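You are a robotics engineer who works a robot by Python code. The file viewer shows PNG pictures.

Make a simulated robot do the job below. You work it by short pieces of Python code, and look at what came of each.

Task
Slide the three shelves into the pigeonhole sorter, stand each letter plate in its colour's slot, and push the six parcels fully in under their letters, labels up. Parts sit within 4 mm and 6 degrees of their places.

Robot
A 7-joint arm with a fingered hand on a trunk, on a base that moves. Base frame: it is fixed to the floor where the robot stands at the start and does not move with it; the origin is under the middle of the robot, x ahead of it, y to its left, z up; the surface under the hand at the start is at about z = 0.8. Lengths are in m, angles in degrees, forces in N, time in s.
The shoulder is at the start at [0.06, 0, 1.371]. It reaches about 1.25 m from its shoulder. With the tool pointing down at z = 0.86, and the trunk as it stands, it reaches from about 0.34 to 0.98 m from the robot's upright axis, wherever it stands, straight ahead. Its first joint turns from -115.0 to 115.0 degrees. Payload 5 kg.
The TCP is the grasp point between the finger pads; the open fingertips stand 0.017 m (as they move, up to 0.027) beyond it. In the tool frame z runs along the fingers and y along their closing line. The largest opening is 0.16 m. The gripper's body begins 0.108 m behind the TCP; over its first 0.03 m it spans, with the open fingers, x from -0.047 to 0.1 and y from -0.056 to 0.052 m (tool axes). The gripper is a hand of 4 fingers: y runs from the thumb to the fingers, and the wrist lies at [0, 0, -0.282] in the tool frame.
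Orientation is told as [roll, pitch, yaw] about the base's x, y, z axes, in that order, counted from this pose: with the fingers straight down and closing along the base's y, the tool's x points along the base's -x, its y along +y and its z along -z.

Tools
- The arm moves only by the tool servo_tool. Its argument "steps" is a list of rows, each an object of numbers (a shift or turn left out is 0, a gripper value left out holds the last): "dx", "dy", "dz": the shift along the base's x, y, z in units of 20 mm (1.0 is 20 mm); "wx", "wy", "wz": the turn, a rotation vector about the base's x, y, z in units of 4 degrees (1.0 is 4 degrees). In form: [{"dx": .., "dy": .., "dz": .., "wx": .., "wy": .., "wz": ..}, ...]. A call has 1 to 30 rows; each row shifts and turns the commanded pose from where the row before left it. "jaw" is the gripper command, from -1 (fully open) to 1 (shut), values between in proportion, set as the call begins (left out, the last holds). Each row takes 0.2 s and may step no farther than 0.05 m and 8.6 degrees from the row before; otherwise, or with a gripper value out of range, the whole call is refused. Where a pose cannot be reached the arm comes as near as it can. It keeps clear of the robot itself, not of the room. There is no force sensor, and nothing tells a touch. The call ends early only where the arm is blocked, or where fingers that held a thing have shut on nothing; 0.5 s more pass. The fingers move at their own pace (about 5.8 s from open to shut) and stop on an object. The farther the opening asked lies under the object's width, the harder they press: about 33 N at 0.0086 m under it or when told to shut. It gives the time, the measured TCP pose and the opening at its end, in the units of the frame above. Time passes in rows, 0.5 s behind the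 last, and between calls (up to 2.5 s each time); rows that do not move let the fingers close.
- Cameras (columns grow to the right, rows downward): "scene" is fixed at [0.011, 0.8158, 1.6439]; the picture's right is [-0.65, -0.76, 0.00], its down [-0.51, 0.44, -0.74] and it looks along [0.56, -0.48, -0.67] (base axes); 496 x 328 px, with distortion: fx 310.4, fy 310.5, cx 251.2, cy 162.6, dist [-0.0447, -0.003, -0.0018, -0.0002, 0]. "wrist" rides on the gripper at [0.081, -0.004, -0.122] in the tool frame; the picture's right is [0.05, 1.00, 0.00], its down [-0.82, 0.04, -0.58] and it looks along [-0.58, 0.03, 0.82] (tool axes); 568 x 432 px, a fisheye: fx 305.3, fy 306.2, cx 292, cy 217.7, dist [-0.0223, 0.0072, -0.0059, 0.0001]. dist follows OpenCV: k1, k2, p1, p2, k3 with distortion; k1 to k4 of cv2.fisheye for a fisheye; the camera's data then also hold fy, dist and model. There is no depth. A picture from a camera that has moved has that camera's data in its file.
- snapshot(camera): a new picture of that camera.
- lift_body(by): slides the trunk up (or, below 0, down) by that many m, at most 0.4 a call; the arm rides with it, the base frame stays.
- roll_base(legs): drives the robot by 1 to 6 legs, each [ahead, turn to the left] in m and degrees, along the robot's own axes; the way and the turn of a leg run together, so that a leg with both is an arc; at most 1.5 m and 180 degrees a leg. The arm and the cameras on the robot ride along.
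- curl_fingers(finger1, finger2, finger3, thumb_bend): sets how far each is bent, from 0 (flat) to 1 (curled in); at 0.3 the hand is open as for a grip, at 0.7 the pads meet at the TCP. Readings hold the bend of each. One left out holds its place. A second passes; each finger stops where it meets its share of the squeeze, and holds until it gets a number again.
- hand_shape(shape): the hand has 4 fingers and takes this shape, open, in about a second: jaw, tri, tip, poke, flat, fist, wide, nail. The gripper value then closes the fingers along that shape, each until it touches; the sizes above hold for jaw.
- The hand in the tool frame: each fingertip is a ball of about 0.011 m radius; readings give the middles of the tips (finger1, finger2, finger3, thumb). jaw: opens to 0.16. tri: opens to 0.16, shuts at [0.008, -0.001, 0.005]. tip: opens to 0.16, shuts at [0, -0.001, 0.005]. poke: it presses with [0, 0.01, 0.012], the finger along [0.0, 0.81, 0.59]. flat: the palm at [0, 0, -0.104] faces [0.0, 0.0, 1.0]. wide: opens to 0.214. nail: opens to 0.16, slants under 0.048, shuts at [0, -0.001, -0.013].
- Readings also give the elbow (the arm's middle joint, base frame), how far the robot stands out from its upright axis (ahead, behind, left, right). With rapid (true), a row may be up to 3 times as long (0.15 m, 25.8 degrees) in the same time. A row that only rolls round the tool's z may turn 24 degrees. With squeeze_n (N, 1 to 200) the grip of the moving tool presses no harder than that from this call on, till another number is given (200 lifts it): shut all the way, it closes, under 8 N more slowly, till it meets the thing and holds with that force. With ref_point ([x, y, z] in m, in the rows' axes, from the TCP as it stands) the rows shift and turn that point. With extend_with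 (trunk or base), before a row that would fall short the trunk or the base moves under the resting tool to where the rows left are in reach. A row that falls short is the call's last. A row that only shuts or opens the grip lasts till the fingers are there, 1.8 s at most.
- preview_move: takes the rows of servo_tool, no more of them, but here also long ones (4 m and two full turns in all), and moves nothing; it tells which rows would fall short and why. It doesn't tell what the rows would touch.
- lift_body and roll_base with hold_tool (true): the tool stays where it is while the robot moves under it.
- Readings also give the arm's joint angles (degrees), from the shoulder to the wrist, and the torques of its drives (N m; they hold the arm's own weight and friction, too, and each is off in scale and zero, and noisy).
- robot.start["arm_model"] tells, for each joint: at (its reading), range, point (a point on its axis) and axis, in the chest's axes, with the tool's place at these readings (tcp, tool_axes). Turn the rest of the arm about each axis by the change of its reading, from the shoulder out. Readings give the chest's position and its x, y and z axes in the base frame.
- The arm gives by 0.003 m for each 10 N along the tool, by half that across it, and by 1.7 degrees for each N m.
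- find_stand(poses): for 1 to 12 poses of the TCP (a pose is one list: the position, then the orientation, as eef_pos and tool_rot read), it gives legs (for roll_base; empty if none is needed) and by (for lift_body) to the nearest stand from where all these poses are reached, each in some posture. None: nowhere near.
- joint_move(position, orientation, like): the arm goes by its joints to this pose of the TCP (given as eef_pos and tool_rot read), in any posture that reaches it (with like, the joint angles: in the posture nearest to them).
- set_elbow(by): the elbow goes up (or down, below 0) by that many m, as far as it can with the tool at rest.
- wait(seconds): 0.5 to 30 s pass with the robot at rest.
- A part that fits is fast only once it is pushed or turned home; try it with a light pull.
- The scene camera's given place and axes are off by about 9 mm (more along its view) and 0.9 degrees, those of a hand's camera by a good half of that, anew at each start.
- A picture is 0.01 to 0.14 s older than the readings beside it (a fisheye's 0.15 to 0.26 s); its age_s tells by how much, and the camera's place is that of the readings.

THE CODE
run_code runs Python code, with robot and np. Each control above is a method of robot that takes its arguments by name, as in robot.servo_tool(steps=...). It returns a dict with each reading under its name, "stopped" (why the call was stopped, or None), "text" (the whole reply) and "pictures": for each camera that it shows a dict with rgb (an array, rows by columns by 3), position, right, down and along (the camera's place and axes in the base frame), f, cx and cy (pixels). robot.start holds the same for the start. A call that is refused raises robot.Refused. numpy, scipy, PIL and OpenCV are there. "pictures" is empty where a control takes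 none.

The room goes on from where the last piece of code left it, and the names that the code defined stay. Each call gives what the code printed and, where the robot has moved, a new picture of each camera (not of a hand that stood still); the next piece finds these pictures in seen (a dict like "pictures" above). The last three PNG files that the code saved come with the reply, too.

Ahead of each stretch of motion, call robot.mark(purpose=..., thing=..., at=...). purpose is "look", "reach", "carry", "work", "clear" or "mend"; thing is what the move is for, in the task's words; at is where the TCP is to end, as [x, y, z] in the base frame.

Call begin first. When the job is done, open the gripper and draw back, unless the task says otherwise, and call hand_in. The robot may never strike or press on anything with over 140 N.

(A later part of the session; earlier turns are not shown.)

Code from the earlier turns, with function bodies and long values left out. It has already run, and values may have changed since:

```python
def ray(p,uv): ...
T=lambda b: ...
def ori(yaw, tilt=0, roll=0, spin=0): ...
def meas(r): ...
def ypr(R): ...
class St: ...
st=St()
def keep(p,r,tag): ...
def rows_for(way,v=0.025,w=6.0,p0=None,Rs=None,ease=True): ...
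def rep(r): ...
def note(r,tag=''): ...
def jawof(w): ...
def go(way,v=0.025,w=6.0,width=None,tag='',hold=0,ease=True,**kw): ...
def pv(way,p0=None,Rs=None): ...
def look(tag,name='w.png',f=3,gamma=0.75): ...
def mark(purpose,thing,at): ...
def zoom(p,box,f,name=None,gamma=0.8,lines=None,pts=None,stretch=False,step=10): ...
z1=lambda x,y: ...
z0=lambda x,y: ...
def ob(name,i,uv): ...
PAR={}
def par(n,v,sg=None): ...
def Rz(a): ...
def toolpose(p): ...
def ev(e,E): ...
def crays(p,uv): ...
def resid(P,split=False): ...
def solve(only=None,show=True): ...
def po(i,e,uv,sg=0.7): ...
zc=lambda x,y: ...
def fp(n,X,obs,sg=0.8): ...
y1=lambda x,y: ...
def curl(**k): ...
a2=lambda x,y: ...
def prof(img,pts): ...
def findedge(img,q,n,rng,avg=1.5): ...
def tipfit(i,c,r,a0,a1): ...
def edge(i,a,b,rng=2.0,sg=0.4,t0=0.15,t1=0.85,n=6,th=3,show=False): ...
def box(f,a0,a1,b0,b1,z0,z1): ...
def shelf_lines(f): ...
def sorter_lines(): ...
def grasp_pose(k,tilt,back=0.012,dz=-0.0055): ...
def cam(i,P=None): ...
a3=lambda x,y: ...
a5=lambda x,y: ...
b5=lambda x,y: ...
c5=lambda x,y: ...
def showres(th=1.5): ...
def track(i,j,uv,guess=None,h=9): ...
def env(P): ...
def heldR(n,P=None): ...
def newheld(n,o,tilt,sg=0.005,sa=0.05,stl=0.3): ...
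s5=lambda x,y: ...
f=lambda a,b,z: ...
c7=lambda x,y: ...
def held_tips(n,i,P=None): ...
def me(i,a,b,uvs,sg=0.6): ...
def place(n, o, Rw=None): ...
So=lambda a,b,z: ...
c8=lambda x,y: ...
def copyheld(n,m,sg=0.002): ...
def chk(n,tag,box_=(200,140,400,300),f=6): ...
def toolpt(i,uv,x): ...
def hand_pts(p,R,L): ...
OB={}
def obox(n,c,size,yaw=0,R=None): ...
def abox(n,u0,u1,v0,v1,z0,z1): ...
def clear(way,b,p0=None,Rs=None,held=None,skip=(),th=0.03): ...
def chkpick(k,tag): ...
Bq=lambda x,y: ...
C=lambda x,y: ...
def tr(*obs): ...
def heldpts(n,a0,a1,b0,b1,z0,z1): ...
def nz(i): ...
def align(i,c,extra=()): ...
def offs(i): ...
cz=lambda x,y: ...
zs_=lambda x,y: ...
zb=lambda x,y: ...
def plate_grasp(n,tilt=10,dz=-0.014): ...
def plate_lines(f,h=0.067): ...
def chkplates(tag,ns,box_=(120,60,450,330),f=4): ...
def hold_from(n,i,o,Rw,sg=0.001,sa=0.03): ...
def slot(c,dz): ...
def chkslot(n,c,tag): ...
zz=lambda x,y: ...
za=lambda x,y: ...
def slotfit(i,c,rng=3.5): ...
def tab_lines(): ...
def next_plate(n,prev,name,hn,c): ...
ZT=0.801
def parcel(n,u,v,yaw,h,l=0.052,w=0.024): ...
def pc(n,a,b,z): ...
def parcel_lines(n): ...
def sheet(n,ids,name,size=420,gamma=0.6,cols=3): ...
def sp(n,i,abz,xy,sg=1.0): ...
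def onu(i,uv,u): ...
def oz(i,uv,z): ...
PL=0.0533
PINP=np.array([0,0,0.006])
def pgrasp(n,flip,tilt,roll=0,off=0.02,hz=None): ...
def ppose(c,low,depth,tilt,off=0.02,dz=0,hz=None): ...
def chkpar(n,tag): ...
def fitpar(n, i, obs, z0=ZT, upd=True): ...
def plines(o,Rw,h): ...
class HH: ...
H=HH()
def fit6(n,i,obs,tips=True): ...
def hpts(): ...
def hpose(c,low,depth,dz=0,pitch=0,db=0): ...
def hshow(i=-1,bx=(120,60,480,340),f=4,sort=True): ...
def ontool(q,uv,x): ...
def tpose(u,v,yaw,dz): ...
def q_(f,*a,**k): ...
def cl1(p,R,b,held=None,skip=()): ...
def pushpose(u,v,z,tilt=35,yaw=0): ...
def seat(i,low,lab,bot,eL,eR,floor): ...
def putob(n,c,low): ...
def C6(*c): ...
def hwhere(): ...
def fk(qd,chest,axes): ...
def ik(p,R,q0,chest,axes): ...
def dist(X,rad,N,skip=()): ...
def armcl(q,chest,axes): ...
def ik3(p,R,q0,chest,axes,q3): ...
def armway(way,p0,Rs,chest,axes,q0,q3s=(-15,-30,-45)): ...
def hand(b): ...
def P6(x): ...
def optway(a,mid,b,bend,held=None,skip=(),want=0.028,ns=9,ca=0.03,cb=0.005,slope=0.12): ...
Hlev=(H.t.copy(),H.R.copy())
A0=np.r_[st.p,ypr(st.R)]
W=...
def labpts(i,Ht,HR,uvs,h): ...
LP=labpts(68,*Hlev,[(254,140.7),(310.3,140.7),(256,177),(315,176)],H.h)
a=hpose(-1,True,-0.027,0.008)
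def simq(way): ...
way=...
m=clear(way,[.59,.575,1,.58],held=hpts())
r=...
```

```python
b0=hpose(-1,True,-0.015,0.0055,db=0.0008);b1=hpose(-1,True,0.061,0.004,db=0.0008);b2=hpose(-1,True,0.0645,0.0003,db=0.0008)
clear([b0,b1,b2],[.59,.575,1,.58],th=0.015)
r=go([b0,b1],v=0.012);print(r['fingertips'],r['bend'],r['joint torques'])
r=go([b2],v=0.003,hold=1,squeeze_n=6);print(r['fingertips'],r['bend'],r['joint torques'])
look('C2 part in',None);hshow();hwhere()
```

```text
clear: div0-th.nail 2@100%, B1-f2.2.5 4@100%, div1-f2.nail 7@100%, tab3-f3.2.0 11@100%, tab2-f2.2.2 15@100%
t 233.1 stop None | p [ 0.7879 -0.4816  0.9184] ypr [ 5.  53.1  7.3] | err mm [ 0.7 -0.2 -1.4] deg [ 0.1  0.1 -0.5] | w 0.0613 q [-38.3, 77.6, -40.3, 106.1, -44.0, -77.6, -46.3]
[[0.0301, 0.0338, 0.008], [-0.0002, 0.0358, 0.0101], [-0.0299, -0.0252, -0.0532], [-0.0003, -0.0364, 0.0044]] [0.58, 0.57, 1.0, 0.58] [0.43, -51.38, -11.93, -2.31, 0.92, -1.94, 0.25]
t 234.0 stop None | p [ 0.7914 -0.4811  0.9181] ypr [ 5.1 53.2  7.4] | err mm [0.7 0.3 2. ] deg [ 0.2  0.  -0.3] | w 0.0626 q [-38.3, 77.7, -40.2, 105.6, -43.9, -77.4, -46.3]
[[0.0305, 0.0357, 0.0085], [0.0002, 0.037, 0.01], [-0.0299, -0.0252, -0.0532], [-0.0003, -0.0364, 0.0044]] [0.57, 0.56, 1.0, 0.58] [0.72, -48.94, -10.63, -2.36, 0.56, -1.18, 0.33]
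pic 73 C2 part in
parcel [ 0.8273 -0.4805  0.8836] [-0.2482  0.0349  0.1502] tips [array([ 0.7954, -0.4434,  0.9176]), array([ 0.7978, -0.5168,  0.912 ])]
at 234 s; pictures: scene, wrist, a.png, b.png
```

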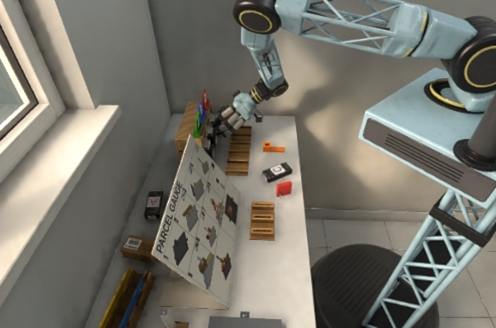

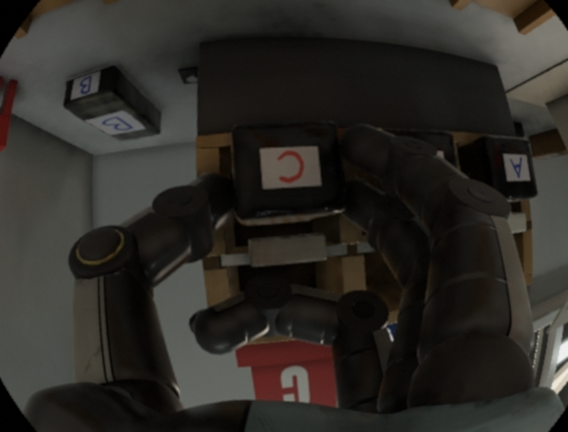

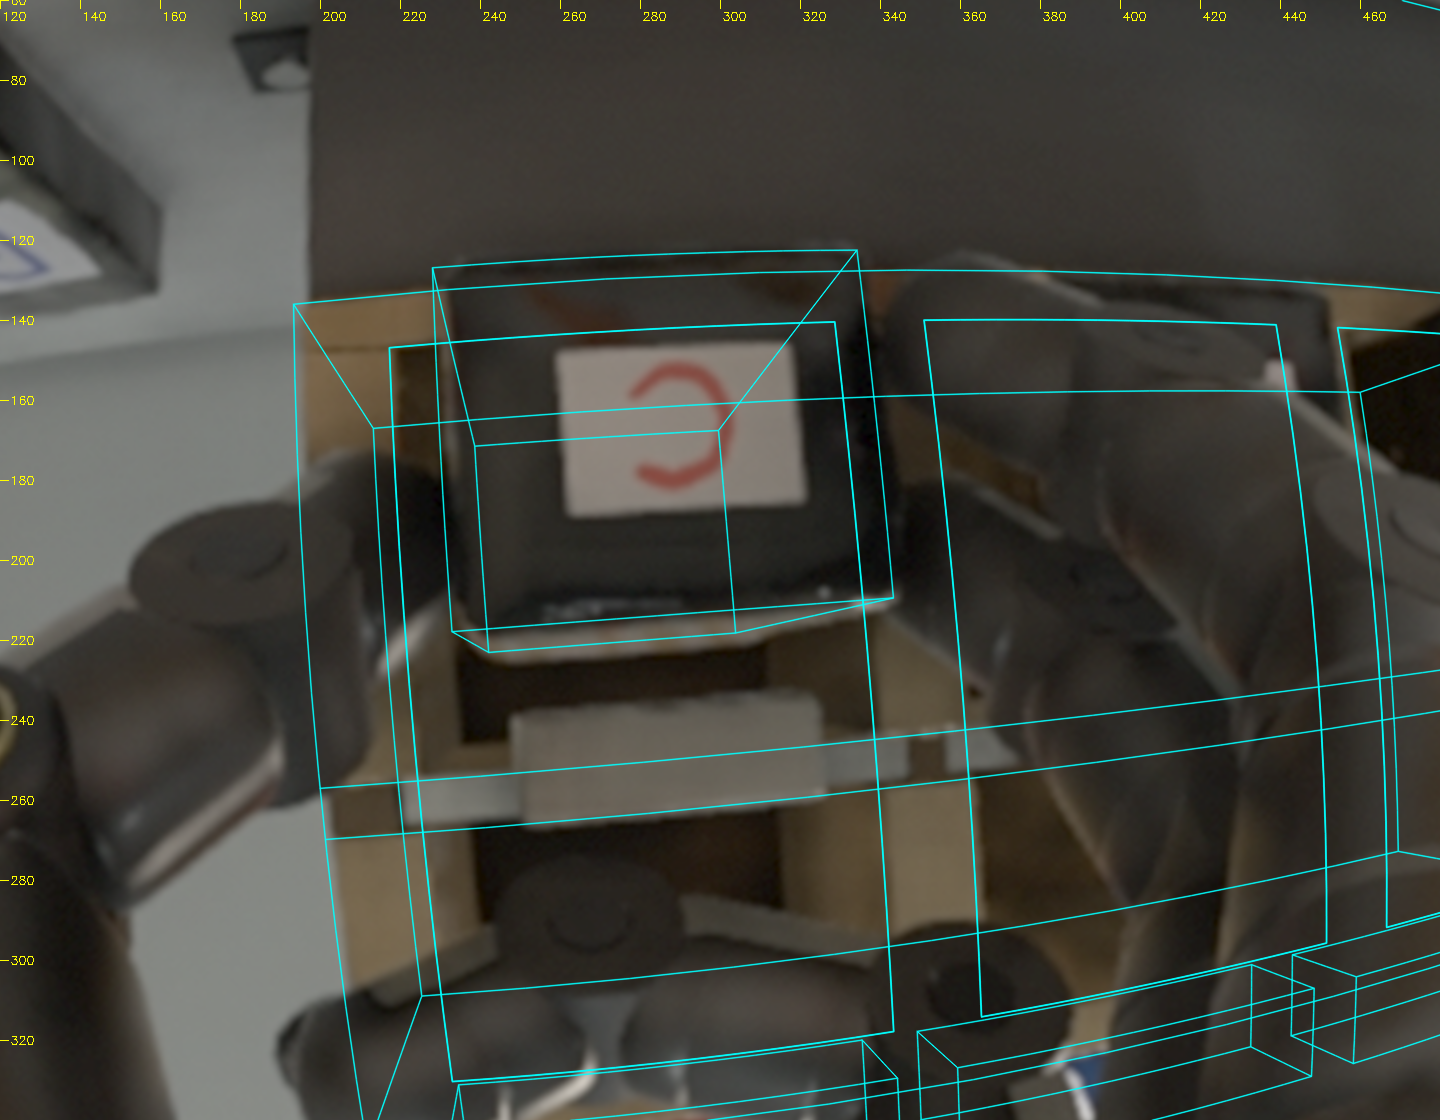

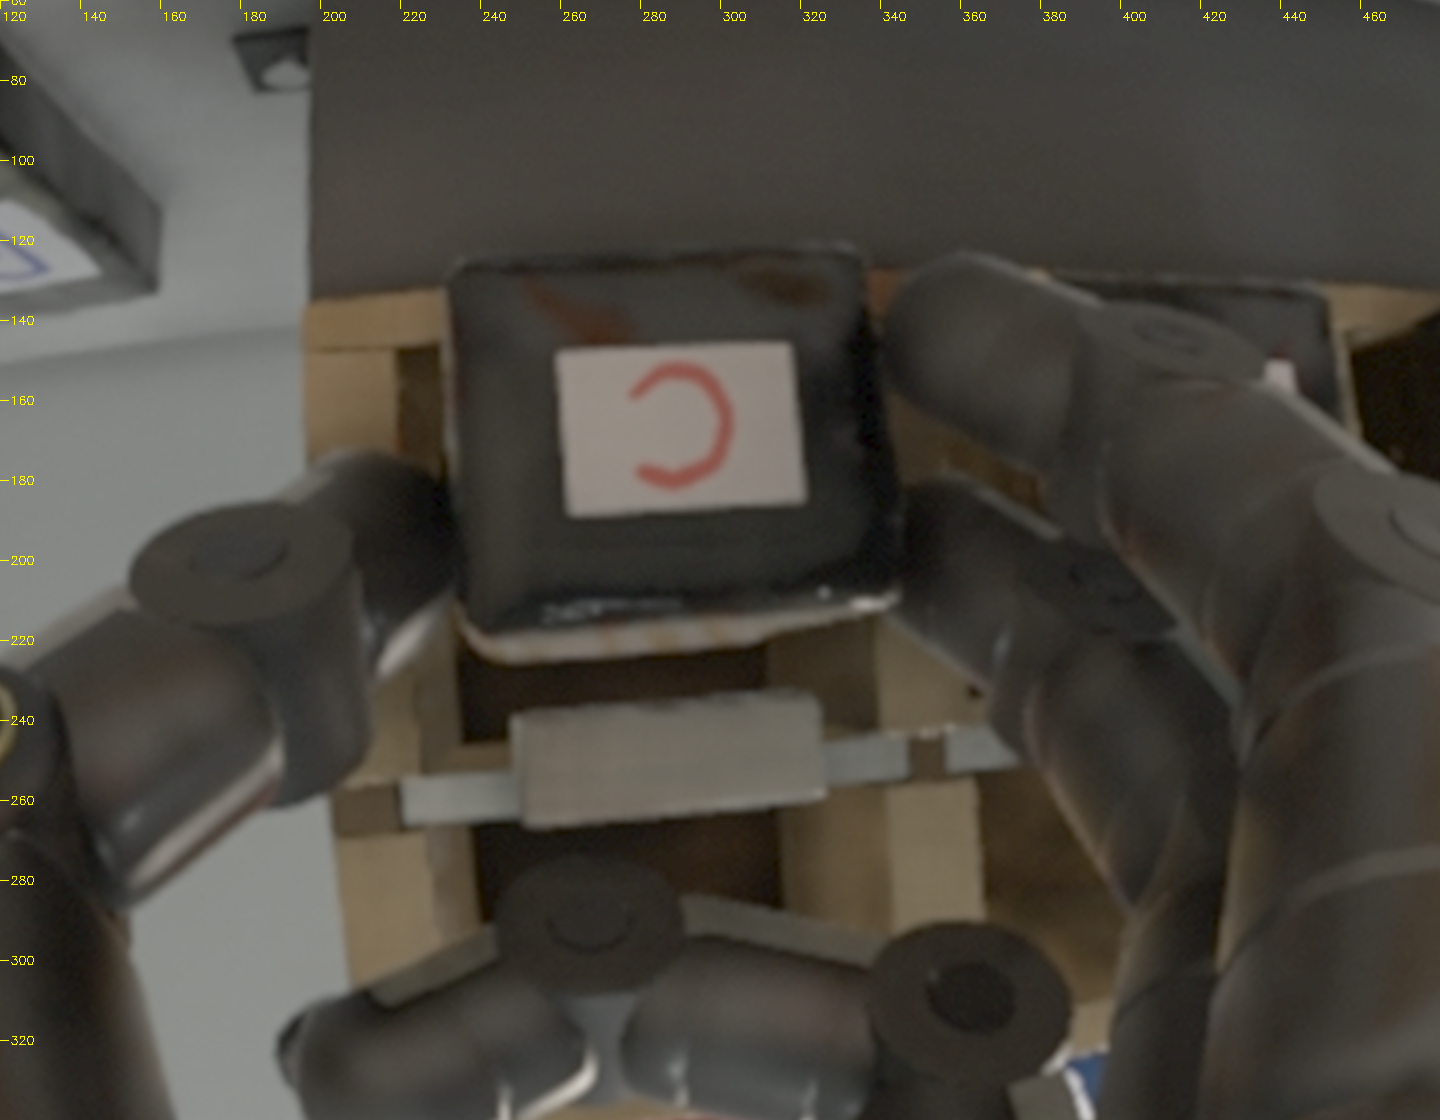

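```python
mark('clear','tall parcel C',pushpose(0.748,-0.481,0.9044,42)[0])
curl(finger1=0.55,finger2=0.55,thumb_bend=0.55)
look('C2 released',None);hshow(bx=(160,80,560,300),f=3);hwhere()
```

```text
t 235.3 stop None | p [ 0.7916 -0.4828  0.9162] ypr [ 5.1 53.2  7.4] | err mm [ 0.9 -1.4  0.1] deg [ 0.2  0.  -0.3] | w 0.0712 q [-38.3, 77.8, -40.1, 105.5, -43.8, -77.3, -46.3]
  tips [[0.0289, 0.0401, 0.0079], [-0.0005, 0.037, 0.0091], [-0.0299, -0.0252, -0.0532], [-0.0003, -0.0395, 0.0038]] bend [0.55, 0.56, 1.0, 0.56]
pic 74 C2 released
parcel [ 0.8273 -0.4819  0.8816] [-0.2574  0.036   0.1148] tips [array([ 0.7951, -0.4449,  0.9167]), array([ 0.7976, -0.5213,  0.9099])]
at 235 s; pictures: scene, wrist, a.png, b.png
```

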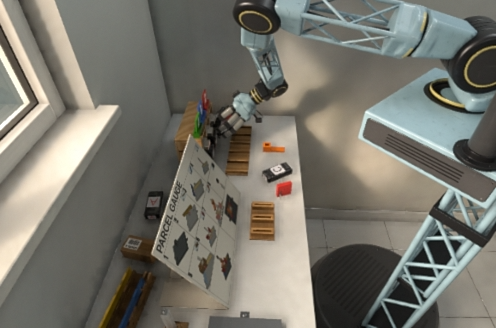

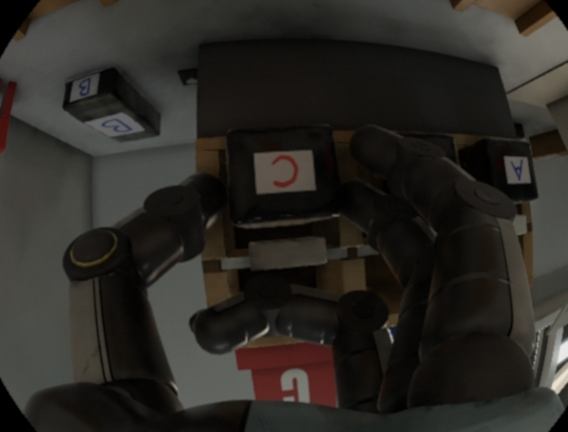

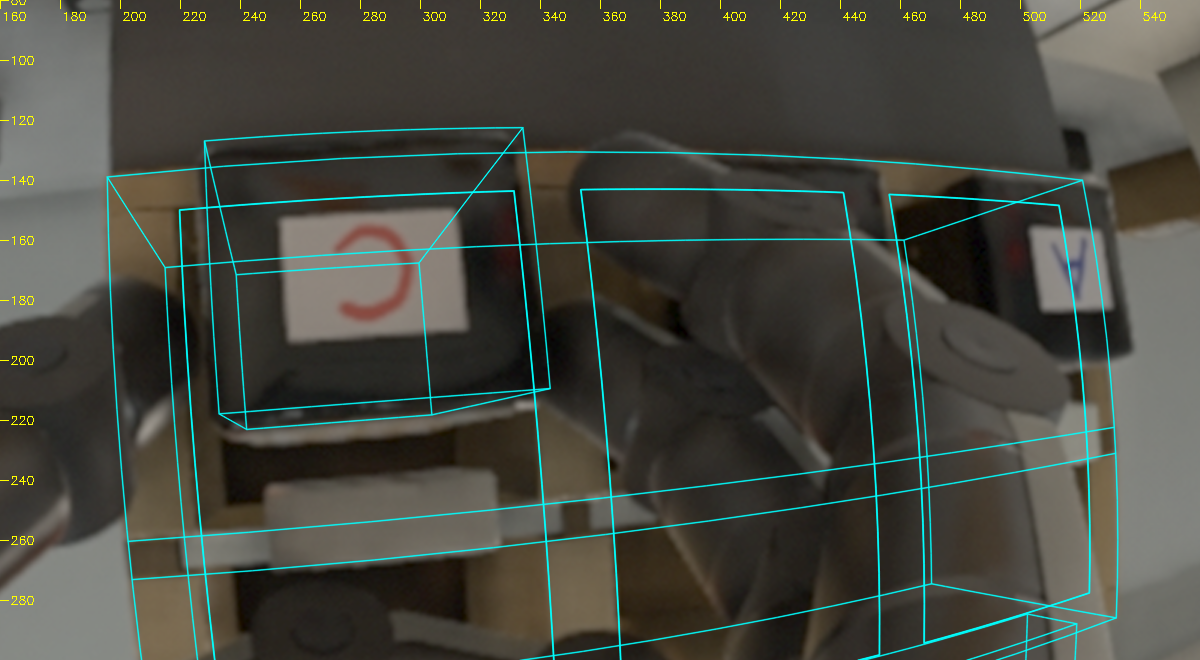

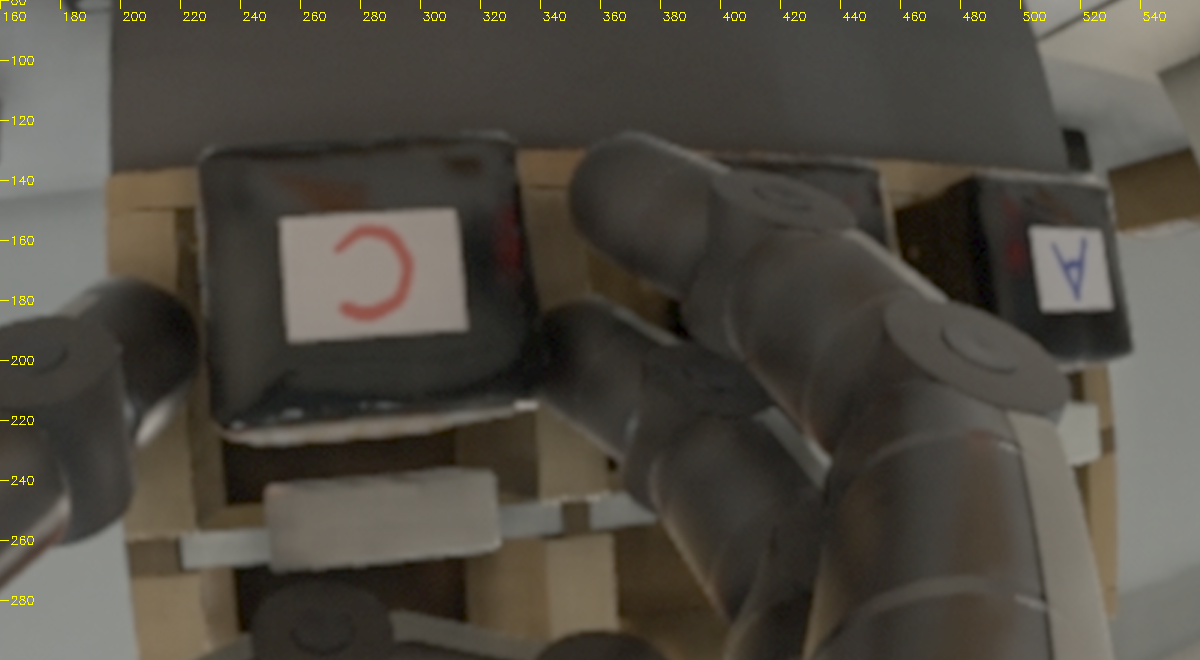

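```python
e=pushpose(0.750,-0.4835,0.9045,42)
r=go([(st.p+[-0.010,0.0005,0.001],None),(st.p+[-0.038,0.0005,0.0],None),e],v=0.012,hold=1,squeeze_n=33);print(r['fingertips'])
look('behind C2 open',None);zoom(cam(-1),(200,120,460,300),5,'b.png',0.55,step=10)
curl(finger1=0.2,finger2=0.67,thumb_bend=0.68)
look('behind C2',None);zoom(cam(-1),(200,120,460,300),5,'a.png',0.55,lines=sorter_lines(),step=10)
```

```text
t 237.2 stop None | p [ 0.7465 -0.4862  0.9095] ypr [-0.  42.  -0.1] | err mm [-0.2 -2.7  1.3] deg [-0.1 -0.  -0. ] | w 0.0728 q [-45.1, 76.3, -44.1, 112.5, -42.6, -66.8, -46.2]
[[0.0301, 0.0394, 0.0065], [0.0004, 0.0397, 0.0068], [-0.0299, -0.0252, -0.0532], [0.0006, -0.0422, 0.0033]]
pic 75 behind C2 open
t 238.5 stop None | p [ 0.7468 -0.4858  0.9093] ypr [-0.  42.  -0.1] | err mm [ 0.1 -2.3  1.1] deg [-0.1 -0.  -0. ] | w 0.0914 q [-45.2, 76.3, -44.1, 112.5, -42.6, -66.7, -46.2]
  tips [[0.0303, 0.0844, 0.006], [0.0003, 0.0165, 0.0064], [-0.0299, -0.0252, -0.0532], [0.0001, -0.0165, 0.004]] bend [0.33, 0.67, 1.0, 0.68]
pic 76 behind C2
at 239 s; pictures: scene, wrist, b.png, a.png
```

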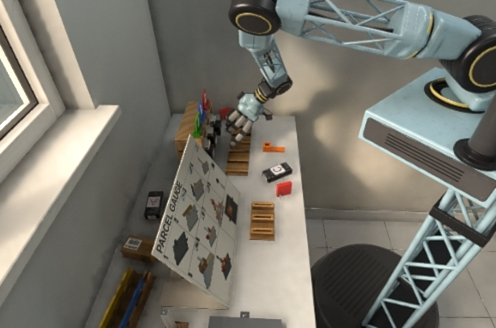

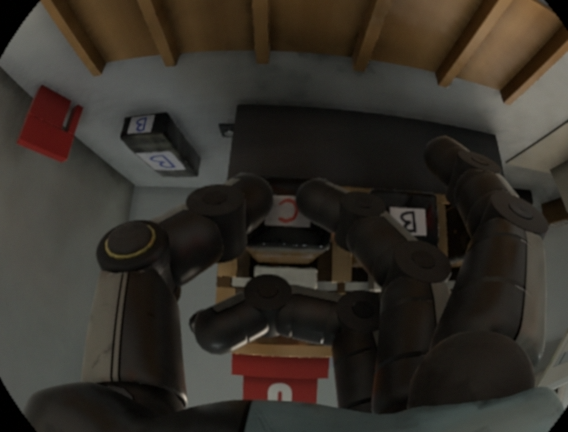

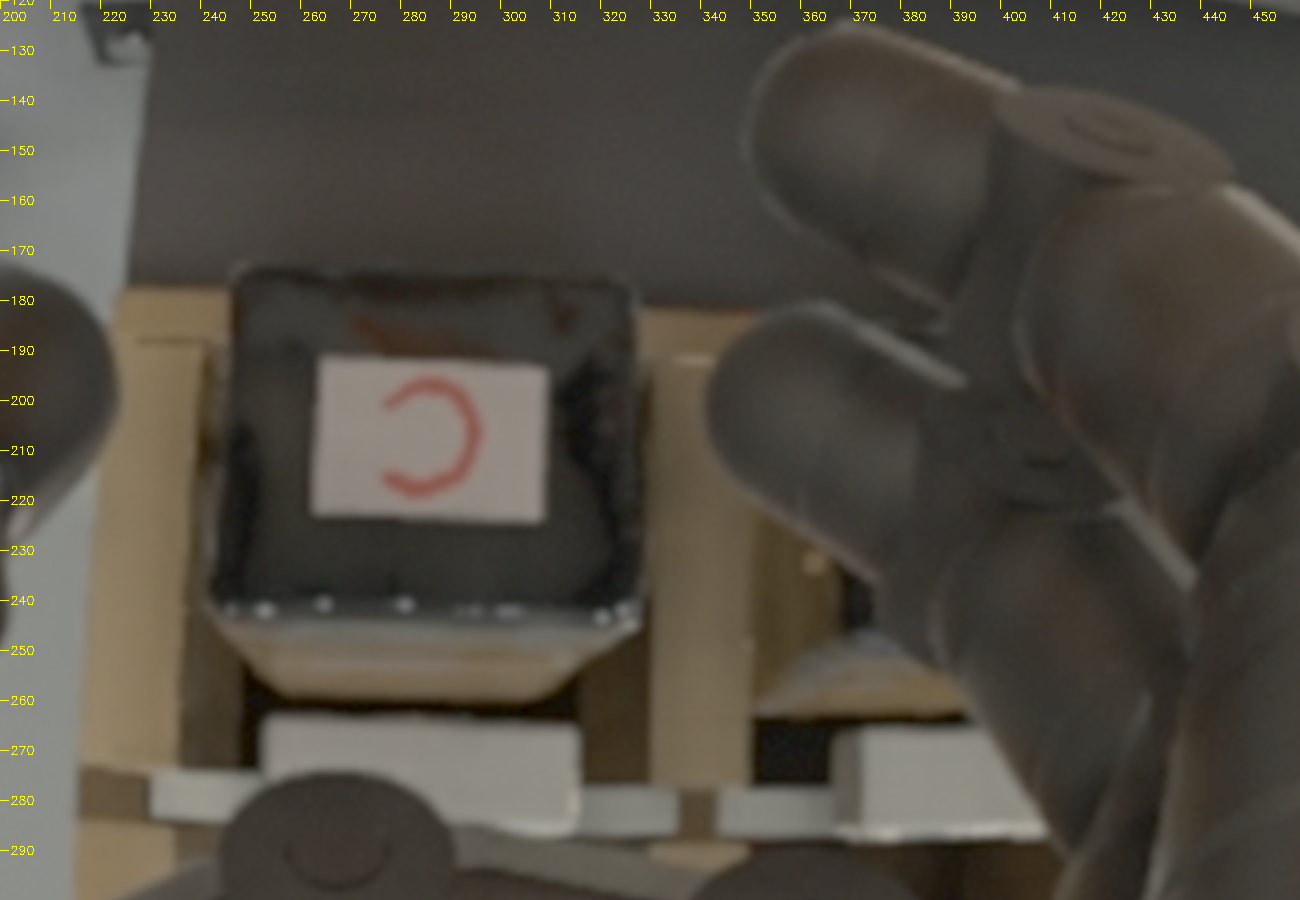

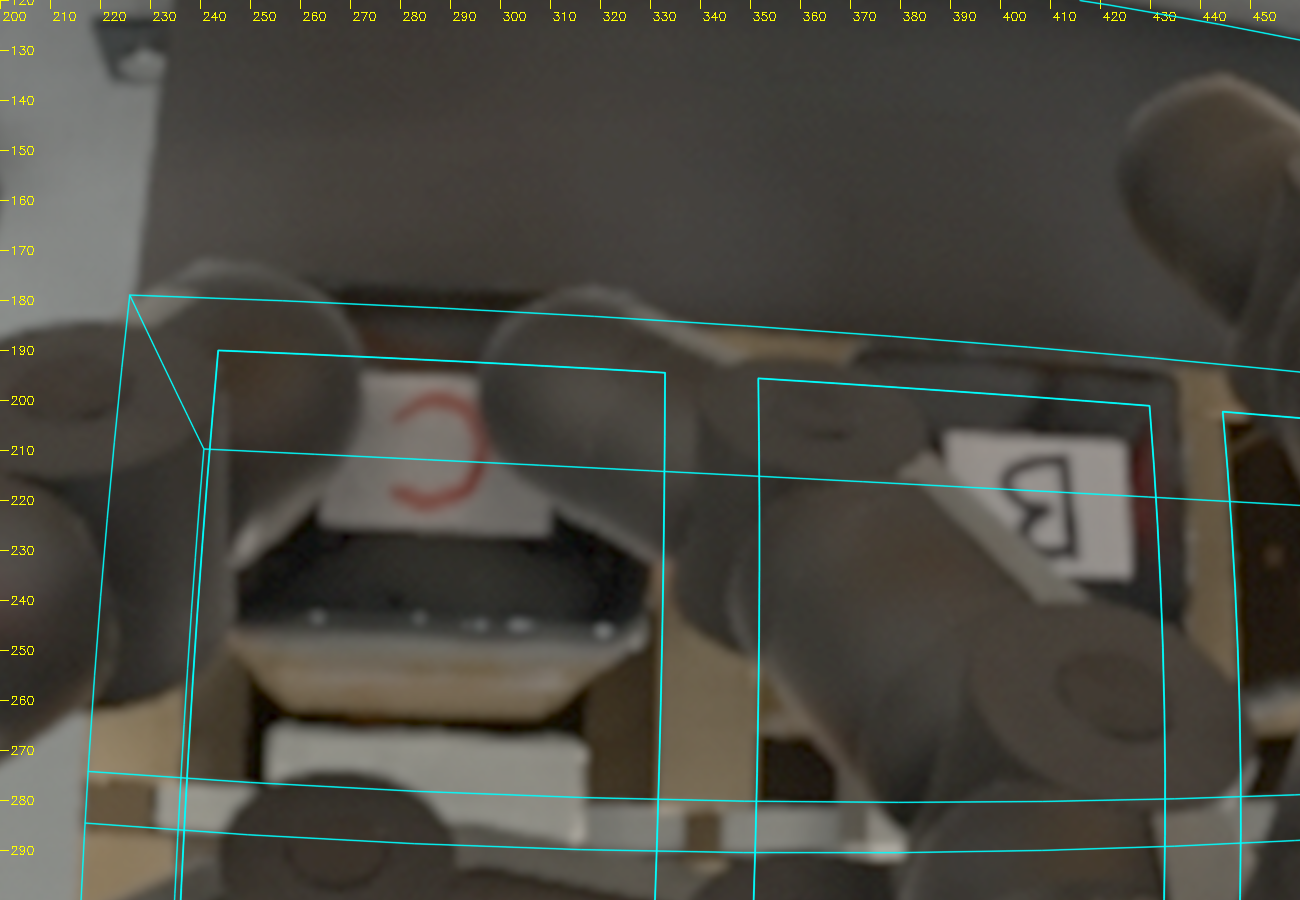

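```python
l=onu(75,(285.8,207.7),0.775);c=(onu(75,(239.8,206),.816)+onu(75,(330.3,210),.816))/2;dv=float(l[1]-c[1]);print(l,c,dv)
print('B1',onu(76,(407.7,221),0.7915)[1]-(onu(76,(351.3,260),.816)[1]+0.033))
v0=-0.4835;e=pushpose(0.7795,v0-dv,0.9035,42)
mark('work','tall parcel C',e[0])
r=go([pushpose(0.758,v0,0.9035,42),pushpose(0.774,v0-dv,0.9035,42),e],v=0.007,hold=1);print(r['fingertips'],r['joint torques'])
look('C2 pushed',None);zoom(cam(-1),(200,120,480,300),5,'a.png',0.55,lines=sorter_lines(),step=10);hwhere()
```

```text
[ 0.775  -0.4832  0.9034] [ 0.816  -0.4834  0.8927] 0.00015528650028440172
B1 0.0011405360973973933
t 240.5 stop None | p [ 0.7701 -0.4839  0.9071] ypr [-0.4 41.4 -0.2] | err mm [-6.1 -0.2 -0.1] deg [-0.1  0.6 -0.4] | w 0.1094 q [-45.7, 76.1, -43.6, 109.8, -43.2, -63.5, -43.8]
[[0.0303, 0.1027, 0.0], [-0.0006, 0.0168, 0.005], [-0.0299, -0.0252, -0.0532], [0.0001, -0.0165, 0.004]] [-3.57, -58.28, -13.17, -10.56, 2.24, -3.06, 0.12]
pic 77 C2 pushed
parcel [ 0.7983 -0.4908  0.8656] [-5.9156 11.0228 -8.4358] tips [array([ 0.7737, -0.4669,  0.9036]), array([ 0.7723, -0.5001,  0.904 ])]
at 240 s; pictures: scene, wrist, a.png
```

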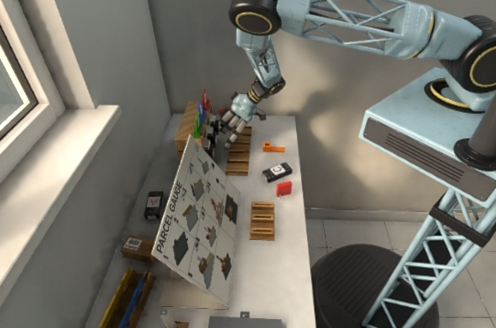

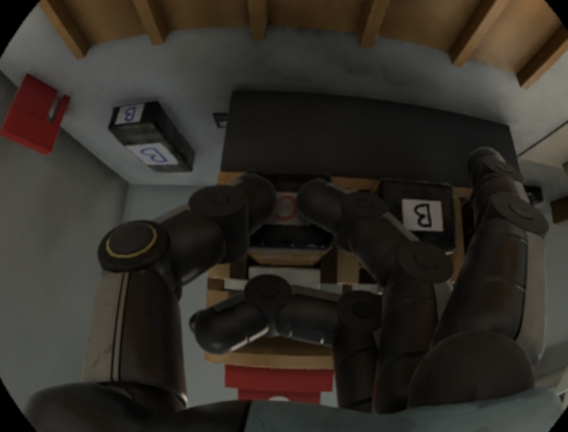

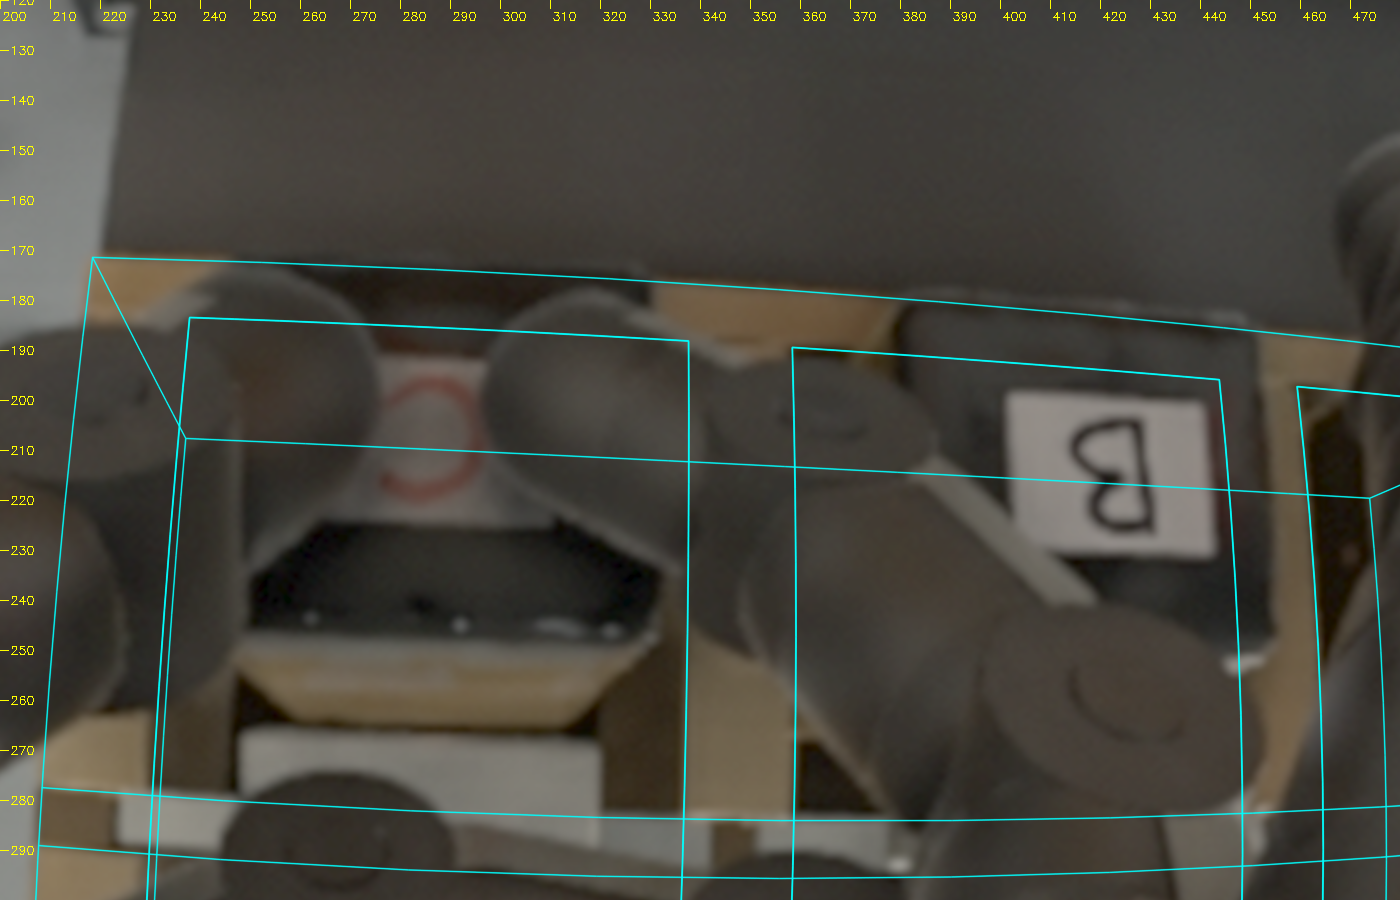

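```python
putob('C2',-1,True)
OB['brkR']=(np.array([0.862,-0.537,0.802]),np.array([.009,.012,.004]),np.eye(3));OB['brkL']=(np.array([0.862,-0.266,0.802]),np.array([.009,.012,.004]),np.eye(3))
def gpose(n,flip,dy,tilt,roll,off=0.029,hz=0.0185,lat=0):
    y=np.degrees(PAR[n+'_y'])+180*flip;y=(y+180)%360-180;R=ori(y+dy,tilt,roll)
    return np.array([PAR[n+'_u'],PAR[n+'_v'],ZT])+Rz(np.radians(y))@[-off,lat,hz]-R@PINP,R
r=st.last;ch,ax=r['chest position'],r['chest axes']
for n,flip in (('C1',1),('B2',0),('A2',0),('A2',1)):
    res=[]
    for f1 in (.05,.2,.42,.54):
      for tilt in (0,5,10,15,20,25,30):
        for roll in (-3,0,3,6):
          for dy in (-4,0,4):
            p,R=gpose(n,flip,dy,tilt,roll);S,N=hand([f1,.54,1,.55]);d=dist(p+S[:,:3]@R.T,S[:,3],N,(n,))
            tb=[x for x in d if x[1].startswith('table')][0];d=[x for x in d if not x[1].startswith('table')]
            if tb[0]>0.002: res.append((min(d[0][0],0.03),f1,tilt,roll,dy,tb,d[:3]))
    print(n,flip)
    seen_=set()
    for x in sorted(res)[::-1]:
        if x[1:3] not in seen_ and len(seen_)<7: seen_.add(x[1:3]);print('  ',x)
for tilt in (0,5,10,15,20,25):
    for u in np.arange(0.803,0.76,-0.001):
        p,R=pushpose(u,-0.401,0.9487+0.017,tilt);S,N=hand([.5,.58,1,.58]);d=dist(p+S[:,:3]@R.T,S[:,3],N,('tab1','tab2','tab3'))
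        if d[0][0]>0.003: print(tilt,round(u,3),dist(p+S[:,:3]@R.T,S[:,3],N)[:3]);break
```

```text
C1 1
   (0.03, 0.54, 5, 3, 4, (0.0043, 'table-th.nail'), [(0.0412, 'red1-f2.1.8'), (0.0641, 'orange-th.1.2'), (0.071, 'orange2-th.2.2')])
   (0.03, 0.54, 0, 6, 4, (0.0023, 'table-th.nail'), [(0.0408, 'red1-f2.1.8'), (0.0622, 'orange-th.1.2'), (0.0704, 'orange2-th.1.8')])
   (0.03, 0.42, 10, 3, 4, (0.0028, 'table-f1.nail'), [(0.0433, 'red1-f2.1.8'), (0.0624, 'orange-th.1.2'), (0.0695, 'orange2-th.1.8')])
   (0.03, 0.42, 5, 3, 4, (0.0043, 'table-th.nail'), [(0.0412, 'red1-f2.1.8'), (0.0641, 'orange-th.1.2'), (0.071, 'orange2-th.2.2')])
   (0.03, 0.42, 0, 6, 4, (0.0023, 'table-th.nail'), [(0.0408, 'red1-f2.1.8'), (0.0622, 'orange-th.1.2'), (0.0704, 'orange2-th.1.8')])
   (0.03, 0.2, 30, 3, 4, (0.003, 'table-th.nail'), [(0.0489, 'red1-f2.2.0'), (0.0568, 'orange-th.1.0'), (0.0603, 'orange2-th.1.5')])
   (0.03, 0.2, 25, 3, 4, (0.0031, 'table-th.nail'), [(0.0477, 'red1-f2.2.0'), (0.0581, 'orange-th.1.2'), (0.063, 'orange2-th.1.5')])
B2 0
   (0.0171, 0.54, 0, 6, 4, (0.0023, 'table-th.nail'), [(0.0171, 'div0-f2.1.0'), (0.0175, 'plinth-f2.1.0'), (0.0183, 'brkR-f2.nail')])
   (0.014, 0.54, 5, 3, 4, (0.0043, 'table-th.nail'), [(0.014, 'plinth-f2.1.0'), (0.0143, 'div0-f2.1.0'), (0.0177, 'brkR-f2.nail')])
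   (0.0114, 0.42, 0, 6, 4, (0.0023, 'table-th.nail'), [(0.0114, 'plinth-f1.2.0'), (0.0151, 'div0-f1.1.5'), (0.0183, 'brkR-f2.nail')])
   (0.0102, 0.42, 10, 3, 4, (0.0028, 'table-f1.nail'), [(0.0102, 'plinth-f1.2.0'), (0.0149, 'div0-f1.1.2'), (0.0179, 'brkR-f2.nail')])
   (0.01, 0.42, 5, 3, 4, (0.0043, 'table-th.nail'), [(0.01, 'plinth-f1.2.0'), (0.0129, 'div0-f1.1.2'), (0.0177, 'brkR-f2.nail')])
   (-0.0039, 0.05, 25, 3, 4, (0.0031, 'table-th.nail'), [(-0.0039, 'plinth-f1.nail'), (0.0091, 'red2-th.1.0'), (0.0166, 'div0-f2.1.0')])
   (-0.0039, 0.05, 20, 3, 4, (0.0033, 'table-th.nail'), [(-0.0039, 'plinth-f1.nail'), (0.0114, 'div0-f1.1.5'), (0.0146, 'red2-th.1.0')])
A2 0
   (0.0221, 0.54, 0, 6, 0, (0.0023, 'table-th.nail'), [(0.0221, 'sill-wrist'), (0.0223, 'wallB-f2.1.0'), (0.0471, 'prop-th.2.8')])
   (0.0203, 0.42, 0, 6, 4, (0.0023, 'table-th.nail'), [(0.0203, 'wallB-f1.2.0'), (0.0218, 'sill-wrist'), (0.0476, 'prop-th.2.8')])
   (0.0192, 0.42, 10, 3, 4, (0.0028, 'table-f1.nail'), [(0.0192, 'wallB-f1.2.0'), (0.0198, 'sill-wrist'), (0.048, 'prop-th.3.0')])
   (0.0141, 0.54, 5, 3, 4, (0.0043, 'table-th.nail'), [(0.0141, 'sill-wrist'), (0.0206, 'wallB-f2.1.0'), (0.048, 'prop-th.3.0')])
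   (0.0141, 0.42, 5, 3, 4, (0.0043, 'table-th.nail'), [(0.0141, 'sill-wrist'), (0.019, 'wallB-f1.2.0'), (0.048, 'prop-th.3.0')])
   (-0.01, 0.2, 0, 6, 4, (0.0023, 'table-th.nail'), [(-0.01, 'wallB-f1.nail'), (0.0218, 'sill-wrist'), (0.0476, 'prop-th.2.8')])
   (-0.0105, 0.2, 10, -3, 4, (0.0021, 'table-f2.nail'), [(-0.0105, 'wallB-f1.3.0'), (0.0009, 'sill-wrist'), (0.0494, 'prop-th.3.0')])
A2 1
   (0.0083, 0.05, 10, -3, 0, (0.0021, 'table-f2.nail'), [(0.0083, 'sill-wrist'), (0.0087, 'prop-f1.nail'), (0.0109, 'wallB-th.1.0')])
   (0.0076, 0.05, 15, 0, -4, (0.0042, 'table-f2.nail'), [(0.0076, 'wallB-th.1.0'), (0.0111, 'prop-f1.nail'), (0.0179, 'sill-wrist')])
   (0.0073, 0.05, 20, 0, -4, (0.004, 'table-f2.nail'), [(0.0073, 'wallB-th.1.0'), (0.0079, 'prop-f1.nail'), (0.0328, 'div3-f1.0.8')])
   (0.0064, 0.2, 15, 0, 4, (0.0039, 'table-f1.nail'), [(0.0064, 'wallB-th.1.0'), (0.0071, 'prop-f1.nail'), (0.0145, 'sill-wrist')])
   (0.0055, 0.05, 25, 0, 0, (0.0039, 'table-f2.nail'), [(0.0055, 'wallB-th.1.0'), (0.0058, 'prop-f1.nail'), (0.0252, 'div3-f1.0.8')])
   (0.0048, 0.54, 0, -3, -4, (0.0029, 'table-f1.nail'), [(0.0048, 'sill-wrist'), (0.012, 'wallB-th.1.0'), (0.0497, 'prop-f2.2.0')])
   (0.0048, 0.2, 0, -3, -4, (0.0029, 'table-f2.nail'), [(0.0048, 'sill-wrist'), (0.0052, 'prop-f1.nail'), (0.012, 'wallB-th.1.0')])
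0 0.774 [(0.0037, 'top-f3.2.0'), (0.006, 'slots-f3.1.2'), (0.0129, 'qB-f3.0.2')]
5 0.781 [(0.0034, 'top-f3.2.0'), (0.0036, 'slots-f3.1.5'), (0.0107, 'qB-f3.1.2')]
10 0.785 [(0.0037, 'slots-f3.2.0'), (0.0052, 'top-f3.2.0'), (0.011, 'qB-f3.2.0')]
15 0.789 [(0.0039, 'slots-f3.2.0'), (0.0068, 'top-f3.2.0'), (0.0107, 'tab2-f2.3.0')]
20 0.794 [(0.0032, 'slots-f3.2.0'), (0.0073, 'div2-f2.nail'), (0.0077, 'top-f3.2.0')]
25 0.797 [(0.0036, 'div2-f2.nail'), (0.0047, 'div1-th.nail'), (0.0047, 'slots-f3.2.0')]
at 240 s; pictures: none, as the robot has not moved
```

```python
e=(np.array([0.728,-0.478,0.925]),ori(2,35))
mark('clear','tall parcel C',e[0])
go([(st.p+[-0.016,0,0.001],None),e],v=0.016)
curl(finger1=0.42,finger2=0.53,thumb_bend=0.54)
look('C2 in',None);zoom(cam(-1),(200,140,460,320),5,'b.png',0.55,step=10)
p,R=gpose('C1',1,1,9,4);pre=p+[-0.003,-0.002,0.04]
way=[(np.array([0.60,-0.39,0.90]),ori(22,18,3)),(pre,R)]
m=clear(way,[.42,.53,1,.54]);pv(way+[(p,R)])
if m>0.012:
    mark('reach','flat parcel C',p)
    go(way,v=0.03,w=7,hold=1)
    chkpar('C1','over C1')
```

```text
t 242.2 stop None | p [ 0.7276 -0.4795  0.9264] ypr [ 1.9 35.2 -0.2] | err mm [-0.4 -1.5  1.4] deg [-0.2 -0.2 -0.1] | w 0.1089 q [-46.7, 72.9, -46.6, 114.0, -52.1, -62.5, -42.3]
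t 243.4 stop None | p [ 0.7278 -0.4795  0.9264] ypr [ 1.9 35.2 -0.1] | err mm [-0.2 -1.5  1.4] deg [-0.1 -0.2 -0.1] | w 0.1086 q [-46.7, 72.9, -46.6, 114.0, -52.1, -62.5, -42.3]
  tips [[0.0297, 0.0763, 0.0069], [0.0002, 0.0445, 0.0065], [-0.0299, -0.0252, -0.0532], [0.0, -0.0437, 0.0042]] bend [0.37, 0.53, 1.0, 0.54]
pic 78 C2 in
clear: C1-th.3.0 26@100%
every row is in reach
fingertips at the last pose, as now bent (base frame): [[0.526, 0.131, 0.82], [0.563, 0.154, 0.823], [0.639, 0.161, 0.881], [0.649, 0.138, 0.819]]
t 246.2 stop None | p [ 0.5187 -0.3424  0.8654] ypr [32.9  8.8  4.1] | err mm [-1.1 -1.3 -0. ] deg [-0.1  0.2  0. ] | w 0.1004 q [-60.2, 78.7, -49.5, 128.9, -70.5, -61.6, -60.5]
pic 79 over C1
[array([ 0.0347, -0.0441,  0.061 ]), array([0.0332, 0.044 , 0.0571])]
at 246 s; pictures: scene, wrist, b.png, a.png
```

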